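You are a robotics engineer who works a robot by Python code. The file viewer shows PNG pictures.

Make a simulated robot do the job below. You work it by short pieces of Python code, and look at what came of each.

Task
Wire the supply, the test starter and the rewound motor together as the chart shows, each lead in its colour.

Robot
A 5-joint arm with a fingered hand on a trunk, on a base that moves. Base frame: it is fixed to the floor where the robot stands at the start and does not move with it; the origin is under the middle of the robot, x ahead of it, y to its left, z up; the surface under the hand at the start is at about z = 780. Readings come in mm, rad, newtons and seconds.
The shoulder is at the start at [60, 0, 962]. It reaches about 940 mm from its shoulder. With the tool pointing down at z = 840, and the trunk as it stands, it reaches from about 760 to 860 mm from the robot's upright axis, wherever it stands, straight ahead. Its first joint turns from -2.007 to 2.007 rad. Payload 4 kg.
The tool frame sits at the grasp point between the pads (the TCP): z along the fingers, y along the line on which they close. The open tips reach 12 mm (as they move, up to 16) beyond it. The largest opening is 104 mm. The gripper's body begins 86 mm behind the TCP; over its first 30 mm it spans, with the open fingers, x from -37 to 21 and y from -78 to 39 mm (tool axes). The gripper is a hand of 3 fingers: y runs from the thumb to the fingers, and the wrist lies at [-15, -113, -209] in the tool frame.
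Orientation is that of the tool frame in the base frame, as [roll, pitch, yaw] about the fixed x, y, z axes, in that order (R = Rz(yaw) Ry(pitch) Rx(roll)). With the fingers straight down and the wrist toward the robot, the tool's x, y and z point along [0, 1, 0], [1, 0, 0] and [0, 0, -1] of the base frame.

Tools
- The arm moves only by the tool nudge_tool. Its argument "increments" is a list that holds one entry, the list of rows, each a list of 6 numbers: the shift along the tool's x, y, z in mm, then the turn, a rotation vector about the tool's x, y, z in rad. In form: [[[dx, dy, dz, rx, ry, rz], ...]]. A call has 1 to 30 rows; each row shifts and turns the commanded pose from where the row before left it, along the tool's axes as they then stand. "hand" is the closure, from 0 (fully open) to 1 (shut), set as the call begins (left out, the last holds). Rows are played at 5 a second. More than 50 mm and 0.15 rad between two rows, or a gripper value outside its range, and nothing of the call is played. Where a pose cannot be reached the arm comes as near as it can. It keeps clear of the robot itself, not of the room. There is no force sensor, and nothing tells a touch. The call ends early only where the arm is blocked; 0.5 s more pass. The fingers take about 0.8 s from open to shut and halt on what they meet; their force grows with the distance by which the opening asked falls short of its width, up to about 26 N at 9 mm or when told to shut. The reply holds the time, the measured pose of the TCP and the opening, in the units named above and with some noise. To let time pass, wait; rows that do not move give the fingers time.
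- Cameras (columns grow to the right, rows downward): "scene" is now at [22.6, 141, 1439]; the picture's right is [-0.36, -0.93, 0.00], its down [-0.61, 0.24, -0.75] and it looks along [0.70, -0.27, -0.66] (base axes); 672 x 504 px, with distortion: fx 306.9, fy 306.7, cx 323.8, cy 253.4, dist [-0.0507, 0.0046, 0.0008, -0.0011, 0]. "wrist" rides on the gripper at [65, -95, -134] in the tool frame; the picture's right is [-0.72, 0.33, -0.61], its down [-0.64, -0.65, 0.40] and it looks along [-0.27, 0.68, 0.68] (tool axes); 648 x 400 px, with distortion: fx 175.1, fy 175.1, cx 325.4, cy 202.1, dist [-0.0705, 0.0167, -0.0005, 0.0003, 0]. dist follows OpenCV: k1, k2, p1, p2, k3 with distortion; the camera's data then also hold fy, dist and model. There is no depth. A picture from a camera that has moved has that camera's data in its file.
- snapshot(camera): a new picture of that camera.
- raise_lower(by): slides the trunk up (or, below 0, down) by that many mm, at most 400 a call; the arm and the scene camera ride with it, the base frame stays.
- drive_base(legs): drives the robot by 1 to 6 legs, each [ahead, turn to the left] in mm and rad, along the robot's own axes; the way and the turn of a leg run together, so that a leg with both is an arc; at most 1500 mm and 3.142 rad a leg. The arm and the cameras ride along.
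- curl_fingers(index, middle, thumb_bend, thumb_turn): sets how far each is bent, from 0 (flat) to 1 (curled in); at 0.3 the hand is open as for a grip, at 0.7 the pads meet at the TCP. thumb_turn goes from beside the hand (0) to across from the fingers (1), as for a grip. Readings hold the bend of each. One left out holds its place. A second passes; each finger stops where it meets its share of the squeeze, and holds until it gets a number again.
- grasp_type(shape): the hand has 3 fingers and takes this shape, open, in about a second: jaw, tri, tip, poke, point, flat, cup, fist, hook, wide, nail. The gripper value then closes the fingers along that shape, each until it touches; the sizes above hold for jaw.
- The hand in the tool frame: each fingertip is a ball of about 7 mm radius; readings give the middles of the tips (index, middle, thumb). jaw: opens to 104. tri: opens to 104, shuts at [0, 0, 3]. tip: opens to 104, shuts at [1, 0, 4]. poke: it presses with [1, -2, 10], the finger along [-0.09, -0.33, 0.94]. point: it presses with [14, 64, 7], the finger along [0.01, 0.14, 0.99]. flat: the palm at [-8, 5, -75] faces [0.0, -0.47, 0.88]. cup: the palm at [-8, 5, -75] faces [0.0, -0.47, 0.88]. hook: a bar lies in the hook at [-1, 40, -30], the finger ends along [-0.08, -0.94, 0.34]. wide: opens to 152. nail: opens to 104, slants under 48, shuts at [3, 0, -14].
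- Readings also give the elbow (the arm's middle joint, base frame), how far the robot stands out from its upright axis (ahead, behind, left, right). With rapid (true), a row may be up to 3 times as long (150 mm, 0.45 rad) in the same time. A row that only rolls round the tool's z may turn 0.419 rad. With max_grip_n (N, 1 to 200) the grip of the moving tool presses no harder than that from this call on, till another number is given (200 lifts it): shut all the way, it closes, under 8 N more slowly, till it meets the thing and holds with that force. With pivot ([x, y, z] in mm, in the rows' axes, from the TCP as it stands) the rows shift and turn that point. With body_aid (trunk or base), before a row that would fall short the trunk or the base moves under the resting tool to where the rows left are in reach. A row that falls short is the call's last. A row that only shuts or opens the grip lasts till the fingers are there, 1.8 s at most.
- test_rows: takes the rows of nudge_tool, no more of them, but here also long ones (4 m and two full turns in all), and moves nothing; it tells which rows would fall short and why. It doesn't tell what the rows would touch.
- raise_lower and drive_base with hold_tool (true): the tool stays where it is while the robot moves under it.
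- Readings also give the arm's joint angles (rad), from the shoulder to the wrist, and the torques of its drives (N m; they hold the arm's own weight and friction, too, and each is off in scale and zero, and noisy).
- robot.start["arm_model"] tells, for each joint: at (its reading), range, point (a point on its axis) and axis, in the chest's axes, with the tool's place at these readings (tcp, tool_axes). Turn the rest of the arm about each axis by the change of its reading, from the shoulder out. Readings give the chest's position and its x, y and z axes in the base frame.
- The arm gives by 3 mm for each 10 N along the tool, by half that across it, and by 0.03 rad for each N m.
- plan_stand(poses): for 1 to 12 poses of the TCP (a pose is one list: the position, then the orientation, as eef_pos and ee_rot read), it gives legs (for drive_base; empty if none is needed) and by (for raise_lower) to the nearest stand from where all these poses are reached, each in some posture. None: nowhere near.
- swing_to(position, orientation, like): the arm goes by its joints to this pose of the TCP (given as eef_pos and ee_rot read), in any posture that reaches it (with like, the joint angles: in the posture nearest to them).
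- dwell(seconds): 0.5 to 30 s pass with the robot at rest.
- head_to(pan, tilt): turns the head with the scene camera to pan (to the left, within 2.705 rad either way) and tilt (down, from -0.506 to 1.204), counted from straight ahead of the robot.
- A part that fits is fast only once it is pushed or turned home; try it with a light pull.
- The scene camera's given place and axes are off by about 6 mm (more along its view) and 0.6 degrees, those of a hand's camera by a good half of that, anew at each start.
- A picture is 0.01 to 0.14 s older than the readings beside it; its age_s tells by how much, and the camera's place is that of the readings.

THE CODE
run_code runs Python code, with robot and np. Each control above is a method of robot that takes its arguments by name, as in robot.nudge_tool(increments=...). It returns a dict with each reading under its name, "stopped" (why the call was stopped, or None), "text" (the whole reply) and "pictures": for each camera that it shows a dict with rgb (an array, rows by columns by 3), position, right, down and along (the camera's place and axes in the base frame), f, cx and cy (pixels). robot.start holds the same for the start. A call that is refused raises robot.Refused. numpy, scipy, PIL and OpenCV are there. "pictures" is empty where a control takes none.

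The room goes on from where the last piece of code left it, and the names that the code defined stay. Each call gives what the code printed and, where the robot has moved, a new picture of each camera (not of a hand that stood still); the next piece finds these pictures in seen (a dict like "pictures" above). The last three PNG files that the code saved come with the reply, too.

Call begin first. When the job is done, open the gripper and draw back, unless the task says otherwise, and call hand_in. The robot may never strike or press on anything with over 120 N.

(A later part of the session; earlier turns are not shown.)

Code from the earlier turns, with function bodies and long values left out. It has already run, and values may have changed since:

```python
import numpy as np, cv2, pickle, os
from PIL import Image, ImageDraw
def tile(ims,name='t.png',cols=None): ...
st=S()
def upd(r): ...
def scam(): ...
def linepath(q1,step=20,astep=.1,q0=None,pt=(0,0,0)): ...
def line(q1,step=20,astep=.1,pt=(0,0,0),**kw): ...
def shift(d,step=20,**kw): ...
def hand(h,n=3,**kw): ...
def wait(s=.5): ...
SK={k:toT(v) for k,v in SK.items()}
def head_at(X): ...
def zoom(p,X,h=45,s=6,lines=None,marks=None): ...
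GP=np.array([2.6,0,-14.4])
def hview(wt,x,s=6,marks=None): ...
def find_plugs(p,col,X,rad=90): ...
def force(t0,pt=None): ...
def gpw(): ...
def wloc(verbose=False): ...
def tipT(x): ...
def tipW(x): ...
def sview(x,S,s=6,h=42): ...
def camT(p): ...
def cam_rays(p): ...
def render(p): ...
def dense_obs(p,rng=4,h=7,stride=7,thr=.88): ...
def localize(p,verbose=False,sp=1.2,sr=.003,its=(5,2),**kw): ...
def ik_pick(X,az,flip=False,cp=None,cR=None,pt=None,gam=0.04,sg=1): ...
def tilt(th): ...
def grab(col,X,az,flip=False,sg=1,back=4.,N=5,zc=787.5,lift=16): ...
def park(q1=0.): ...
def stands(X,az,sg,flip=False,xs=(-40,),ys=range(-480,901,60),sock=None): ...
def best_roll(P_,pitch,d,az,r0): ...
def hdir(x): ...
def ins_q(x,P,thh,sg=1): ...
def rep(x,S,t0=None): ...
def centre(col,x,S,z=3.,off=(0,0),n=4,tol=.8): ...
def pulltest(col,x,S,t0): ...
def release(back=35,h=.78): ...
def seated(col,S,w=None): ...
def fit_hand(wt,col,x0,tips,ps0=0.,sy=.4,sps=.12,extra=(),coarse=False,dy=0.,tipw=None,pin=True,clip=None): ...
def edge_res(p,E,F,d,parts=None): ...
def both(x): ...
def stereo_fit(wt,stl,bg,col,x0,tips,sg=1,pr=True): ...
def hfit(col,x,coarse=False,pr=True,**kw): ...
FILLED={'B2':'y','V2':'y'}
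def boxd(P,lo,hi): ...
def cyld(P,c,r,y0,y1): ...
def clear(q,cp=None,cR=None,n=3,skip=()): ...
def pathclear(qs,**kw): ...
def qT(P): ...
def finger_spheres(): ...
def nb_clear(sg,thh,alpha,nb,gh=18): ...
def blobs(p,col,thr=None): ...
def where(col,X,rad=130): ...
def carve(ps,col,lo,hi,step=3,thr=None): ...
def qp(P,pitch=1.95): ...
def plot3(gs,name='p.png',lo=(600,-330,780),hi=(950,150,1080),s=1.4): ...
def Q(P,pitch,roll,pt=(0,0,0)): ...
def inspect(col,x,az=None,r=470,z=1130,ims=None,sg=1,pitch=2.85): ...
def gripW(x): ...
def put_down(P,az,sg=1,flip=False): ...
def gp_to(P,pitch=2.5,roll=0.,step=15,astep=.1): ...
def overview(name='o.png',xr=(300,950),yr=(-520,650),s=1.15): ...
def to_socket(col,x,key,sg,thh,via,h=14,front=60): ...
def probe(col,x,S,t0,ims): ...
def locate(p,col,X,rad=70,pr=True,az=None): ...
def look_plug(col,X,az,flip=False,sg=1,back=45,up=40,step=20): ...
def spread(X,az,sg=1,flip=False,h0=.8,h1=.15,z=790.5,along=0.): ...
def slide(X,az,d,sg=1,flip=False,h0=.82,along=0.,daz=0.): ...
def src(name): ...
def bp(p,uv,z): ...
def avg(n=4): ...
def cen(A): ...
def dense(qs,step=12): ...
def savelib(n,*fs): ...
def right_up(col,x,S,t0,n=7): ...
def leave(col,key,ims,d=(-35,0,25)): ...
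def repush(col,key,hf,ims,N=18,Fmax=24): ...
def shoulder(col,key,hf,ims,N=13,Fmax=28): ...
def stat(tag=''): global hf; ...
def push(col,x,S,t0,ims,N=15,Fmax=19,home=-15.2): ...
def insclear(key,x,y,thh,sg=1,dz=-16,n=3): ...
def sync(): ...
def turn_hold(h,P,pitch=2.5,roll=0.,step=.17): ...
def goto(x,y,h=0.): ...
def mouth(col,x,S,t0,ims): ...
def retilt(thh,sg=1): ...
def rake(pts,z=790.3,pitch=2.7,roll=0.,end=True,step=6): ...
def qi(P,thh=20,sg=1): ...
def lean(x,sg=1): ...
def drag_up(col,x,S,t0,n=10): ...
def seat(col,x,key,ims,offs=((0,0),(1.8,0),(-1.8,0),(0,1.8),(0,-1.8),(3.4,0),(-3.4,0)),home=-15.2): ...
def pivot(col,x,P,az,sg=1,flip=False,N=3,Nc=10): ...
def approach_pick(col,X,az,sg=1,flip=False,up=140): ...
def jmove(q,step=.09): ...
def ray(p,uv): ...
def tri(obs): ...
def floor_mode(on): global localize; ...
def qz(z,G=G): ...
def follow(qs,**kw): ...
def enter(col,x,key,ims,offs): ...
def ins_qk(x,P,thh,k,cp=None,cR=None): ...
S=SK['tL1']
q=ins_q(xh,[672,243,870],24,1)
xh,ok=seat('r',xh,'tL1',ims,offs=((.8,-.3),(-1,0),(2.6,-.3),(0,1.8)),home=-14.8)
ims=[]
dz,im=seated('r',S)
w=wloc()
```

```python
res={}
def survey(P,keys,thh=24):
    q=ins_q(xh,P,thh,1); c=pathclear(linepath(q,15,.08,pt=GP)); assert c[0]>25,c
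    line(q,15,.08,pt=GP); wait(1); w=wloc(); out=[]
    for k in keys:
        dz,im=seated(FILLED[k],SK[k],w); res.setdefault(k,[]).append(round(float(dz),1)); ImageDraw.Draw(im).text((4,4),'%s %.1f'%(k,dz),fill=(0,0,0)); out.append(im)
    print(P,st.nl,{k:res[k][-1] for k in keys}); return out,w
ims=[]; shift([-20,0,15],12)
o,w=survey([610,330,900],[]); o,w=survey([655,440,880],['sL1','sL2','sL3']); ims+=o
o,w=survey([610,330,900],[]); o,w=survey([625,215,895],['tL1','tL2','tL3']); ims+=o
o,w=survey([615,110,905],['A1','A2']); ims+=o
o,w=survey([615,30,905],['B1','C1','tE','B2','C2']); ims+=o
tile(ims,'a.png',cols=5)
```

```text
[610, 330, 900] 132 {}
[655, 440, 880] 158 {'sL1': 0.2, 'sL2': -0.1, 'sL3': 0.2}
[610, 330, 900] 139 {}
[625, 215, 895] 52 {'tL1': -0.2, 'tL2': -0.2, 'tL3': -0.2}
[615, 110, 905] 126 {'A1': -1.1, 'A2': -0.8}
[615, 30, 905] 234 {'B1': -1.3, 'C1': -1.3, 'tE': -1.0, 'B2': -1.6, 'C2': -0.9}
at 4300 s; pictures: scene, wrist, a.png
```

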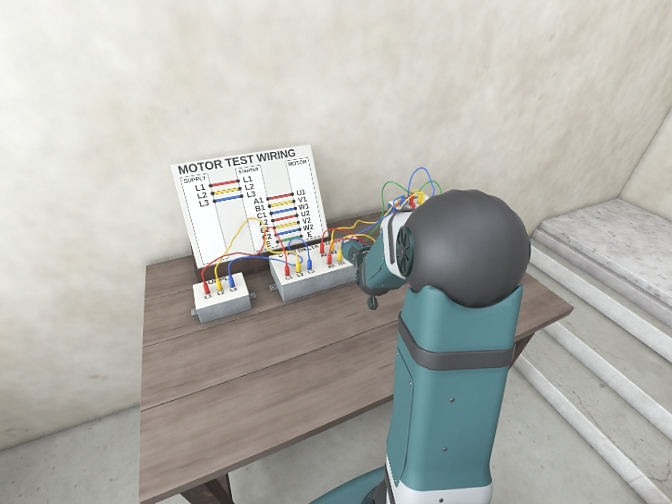

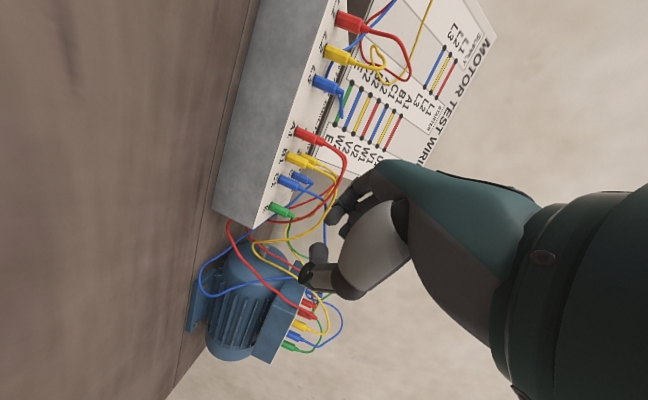

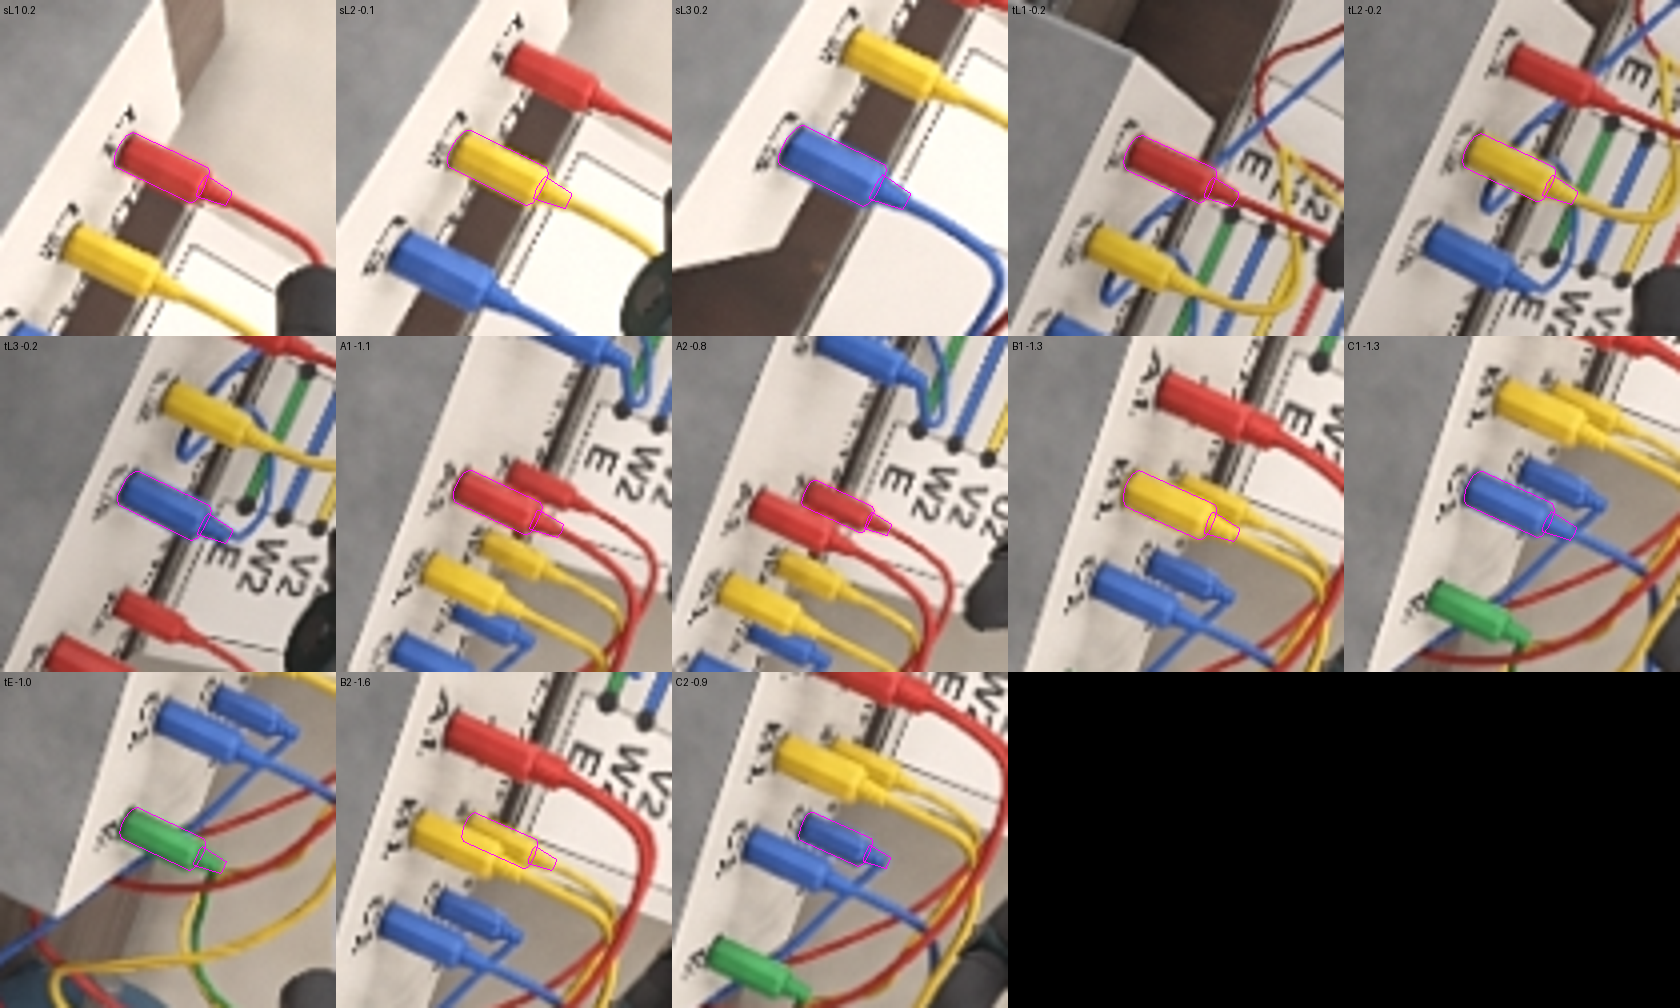

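```python
shift([-40,0,70],20); gp_to([500,80,1080],2.4,-.3,20); park(0.3); goto(-40,-150,0); park(0.05)
gp_to([540,-200,1080],2.3,-.6,20); ims=[]
o,w=survey([600,-205,1010],['U1','V1','W2','U2']); ims+=o
o,w=survey([605,-290,1012],['W1','mE','V2']); ims+=o
tile(ims,'a.png',cols=4)
```

```text
base [ -46.605 -146.409   -0.016]
[600, -205, 1010] 158 {'U1': -0.0, 'V1': -0.9, 'W2': -1.1, 'U2': -0.6}
[605, -290, 1012] 90 {'W1': -1.2, 'mE': -1.2, 'V2': -1.8}
at 4325 s; pictures: scene, wrist, a.png
```

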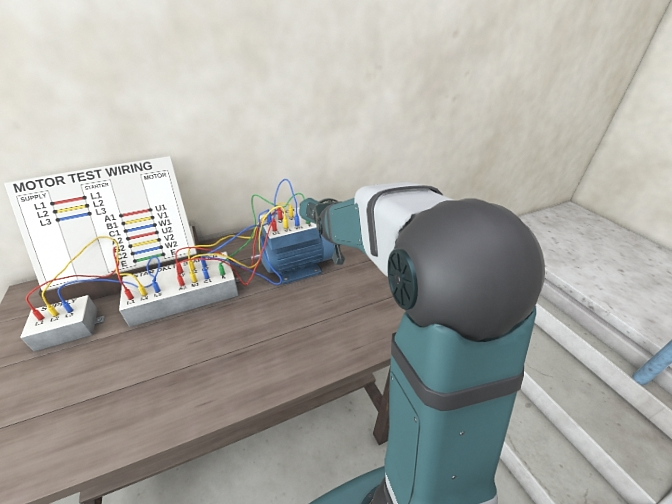

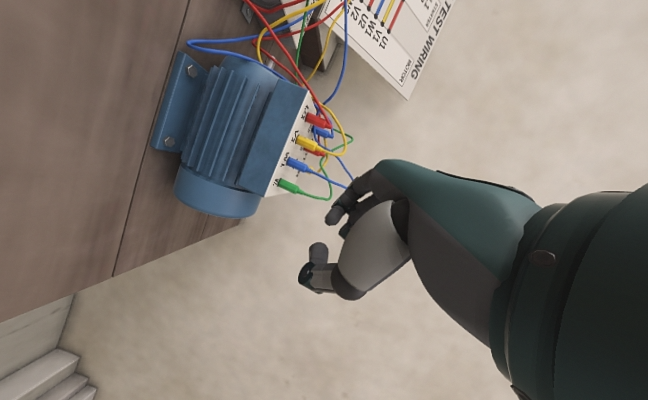

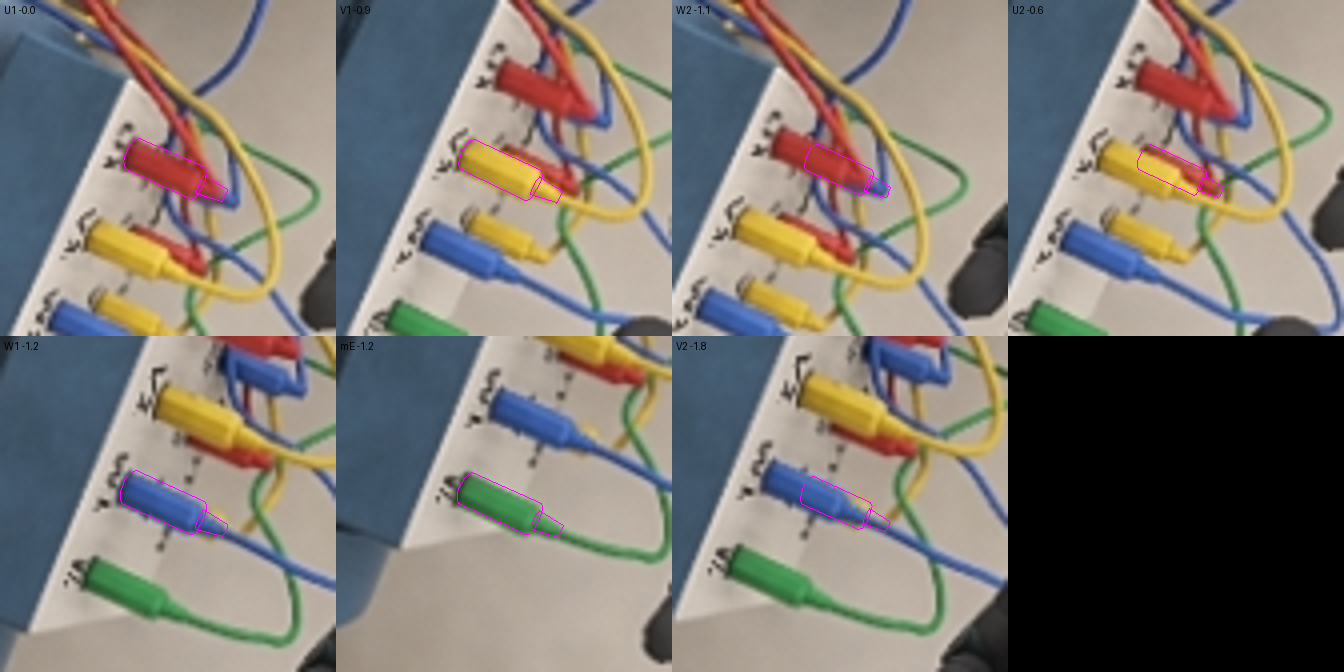

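```python
ims=[]
o,w=survey([605,-292,1025],['W2']); ims+=o
o,w=survey([605,-190,1025],['V2','U2']); ims+=o
o,w=survey([610,-160,1020],['U2','V2']); ims+=o
o,w=survey([610,-220,1090],['W2','U2','V2']); ims+=o
tile(ims,'a.png',cols=4)
```

```text
[605, -292, 1025] 89 {'W2': -0.5}
[605, -190, 1025] 165 {'V2': -1.0, 'U2': 1.7}
[610, -160, 1020] 166 {'U2': 0.2, 'V2': -1.2}
[610, -220, 1090] 182 {'W2': -1.1, 'U2': 1.1, 'V2': -1.2}
at 4335 s; pictures: scene, wrist, a.png
```

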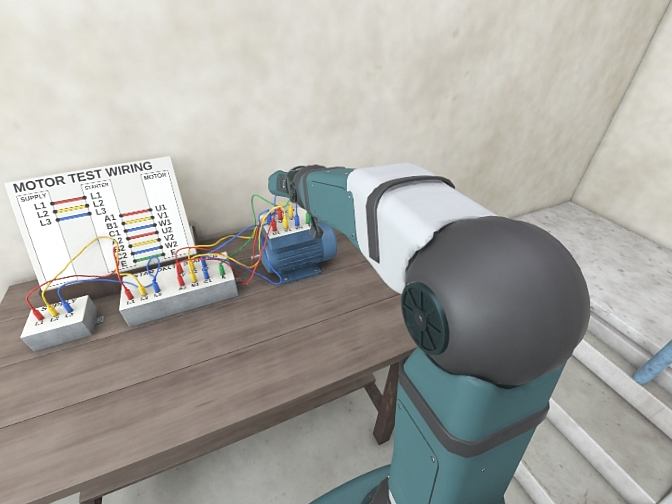

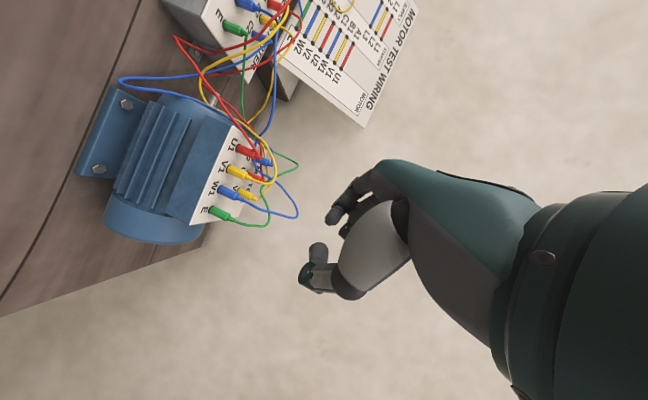

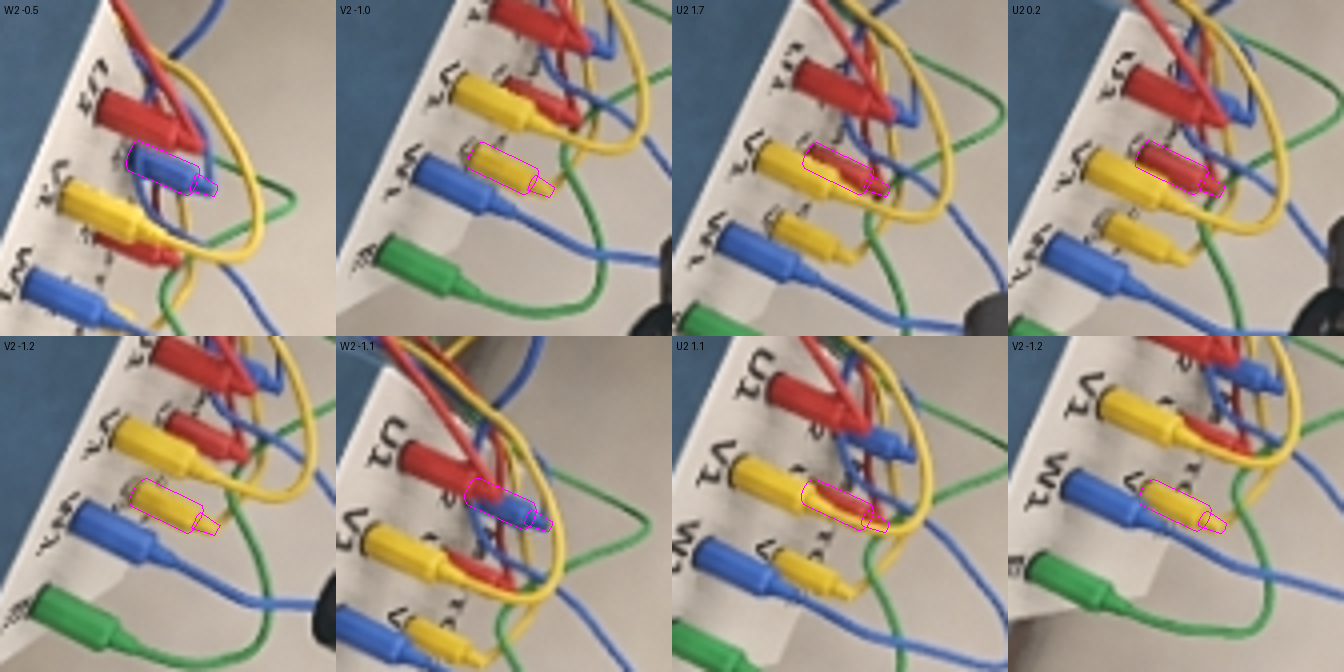

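```python
ims=[]
o,w=survey([610,-120,1015],['U2','V2']); ims+=o
o,w=survey([612,-95,1012],['U2','V2']); ims+=o
tile(ims,'a.png',cols=4)
gp_to([500,-130,1100],2.4,-.3,20); upd(robot.grasp_type(shape='jaw')); hand(0.,5,max_grip_n=200); park(0.5)
goto(-90,40,0); park(1.0); head_at([720,90,900]); wait(3); sc,n=localize(scam(),verbose=True); print(st.w,st.p.round())
zoom(sc,np.array([740,100,940.]),175,4).crop((0,330,1400,1000)).save('b.png')
```

```text
[610, -120, 1015] 156 {'U2': -0.7, 'V2': -1.9}
[612, -95, 1012] 156 {'U2': -0.8, 'V2': -1.6}
base [-89.784  42.794   0.001]
loc n [140  11   6   0] res 0.1 dpos [ 0.4 -0.  -0.2] drot [-0.1  0.3 -0. ]
97.7 [ 217. -319. 1107.]
at 4365 s; pictures: scene, wrist, a.png, b.png
```

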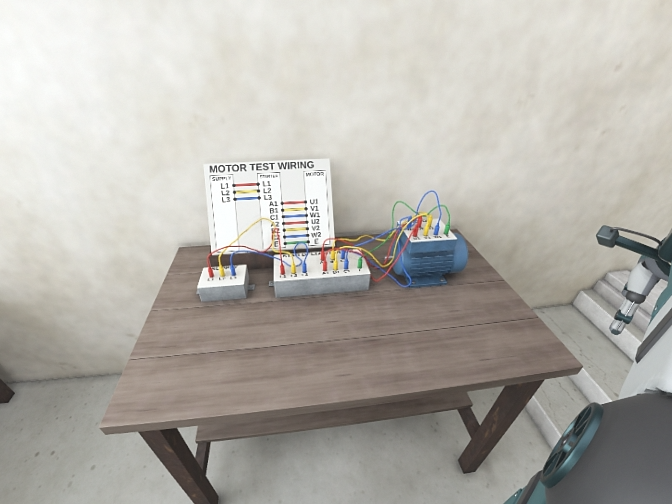

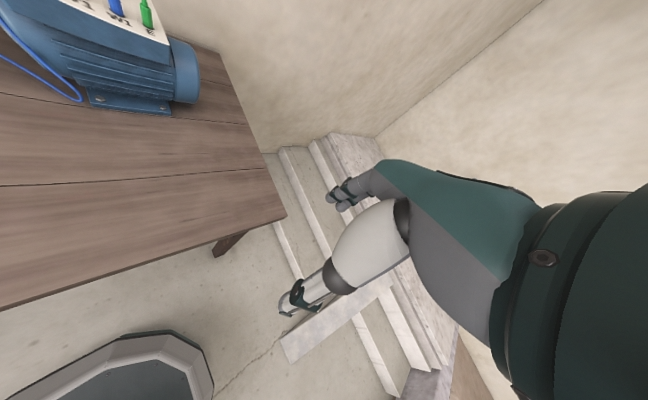

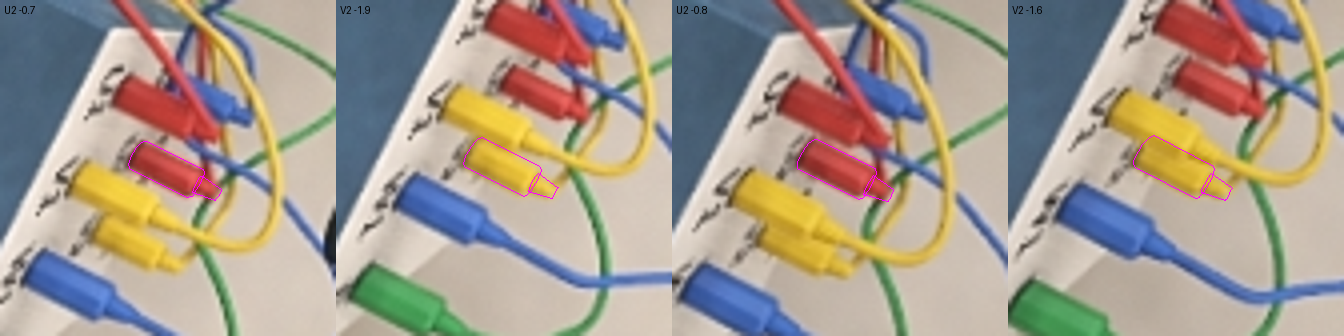

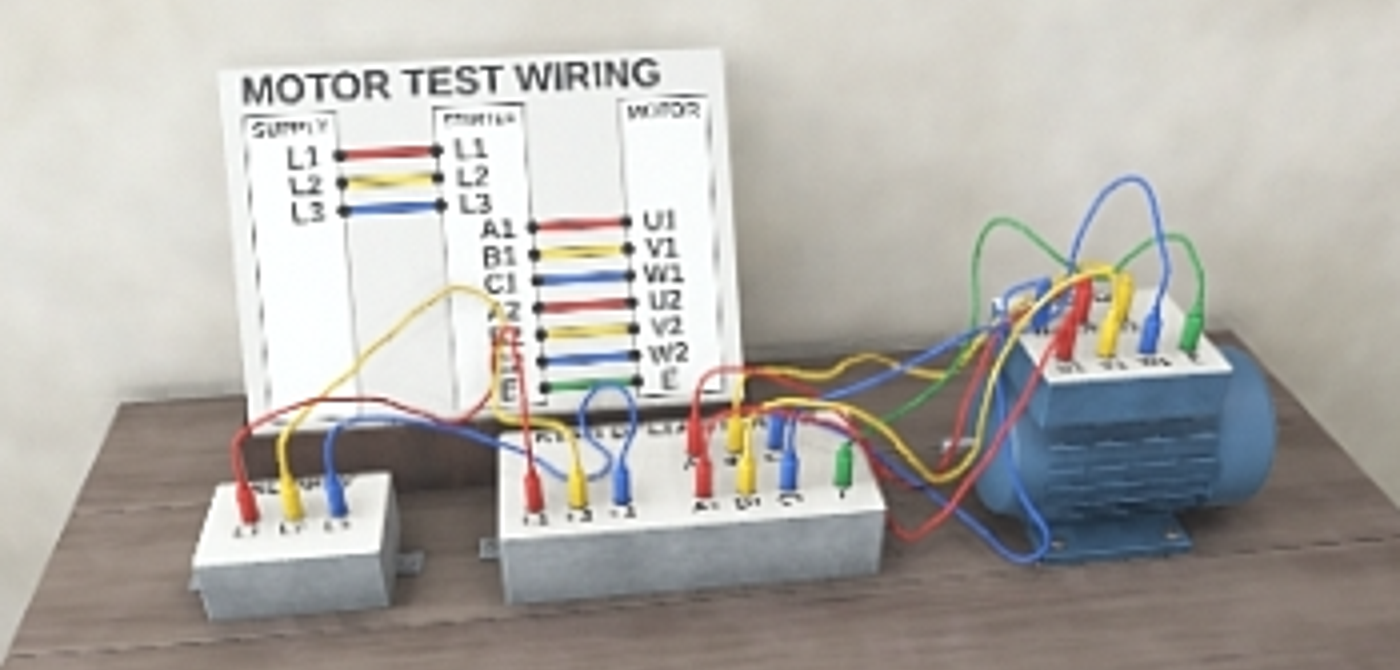

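Request:
hand_in()

```text
Handed in.
```

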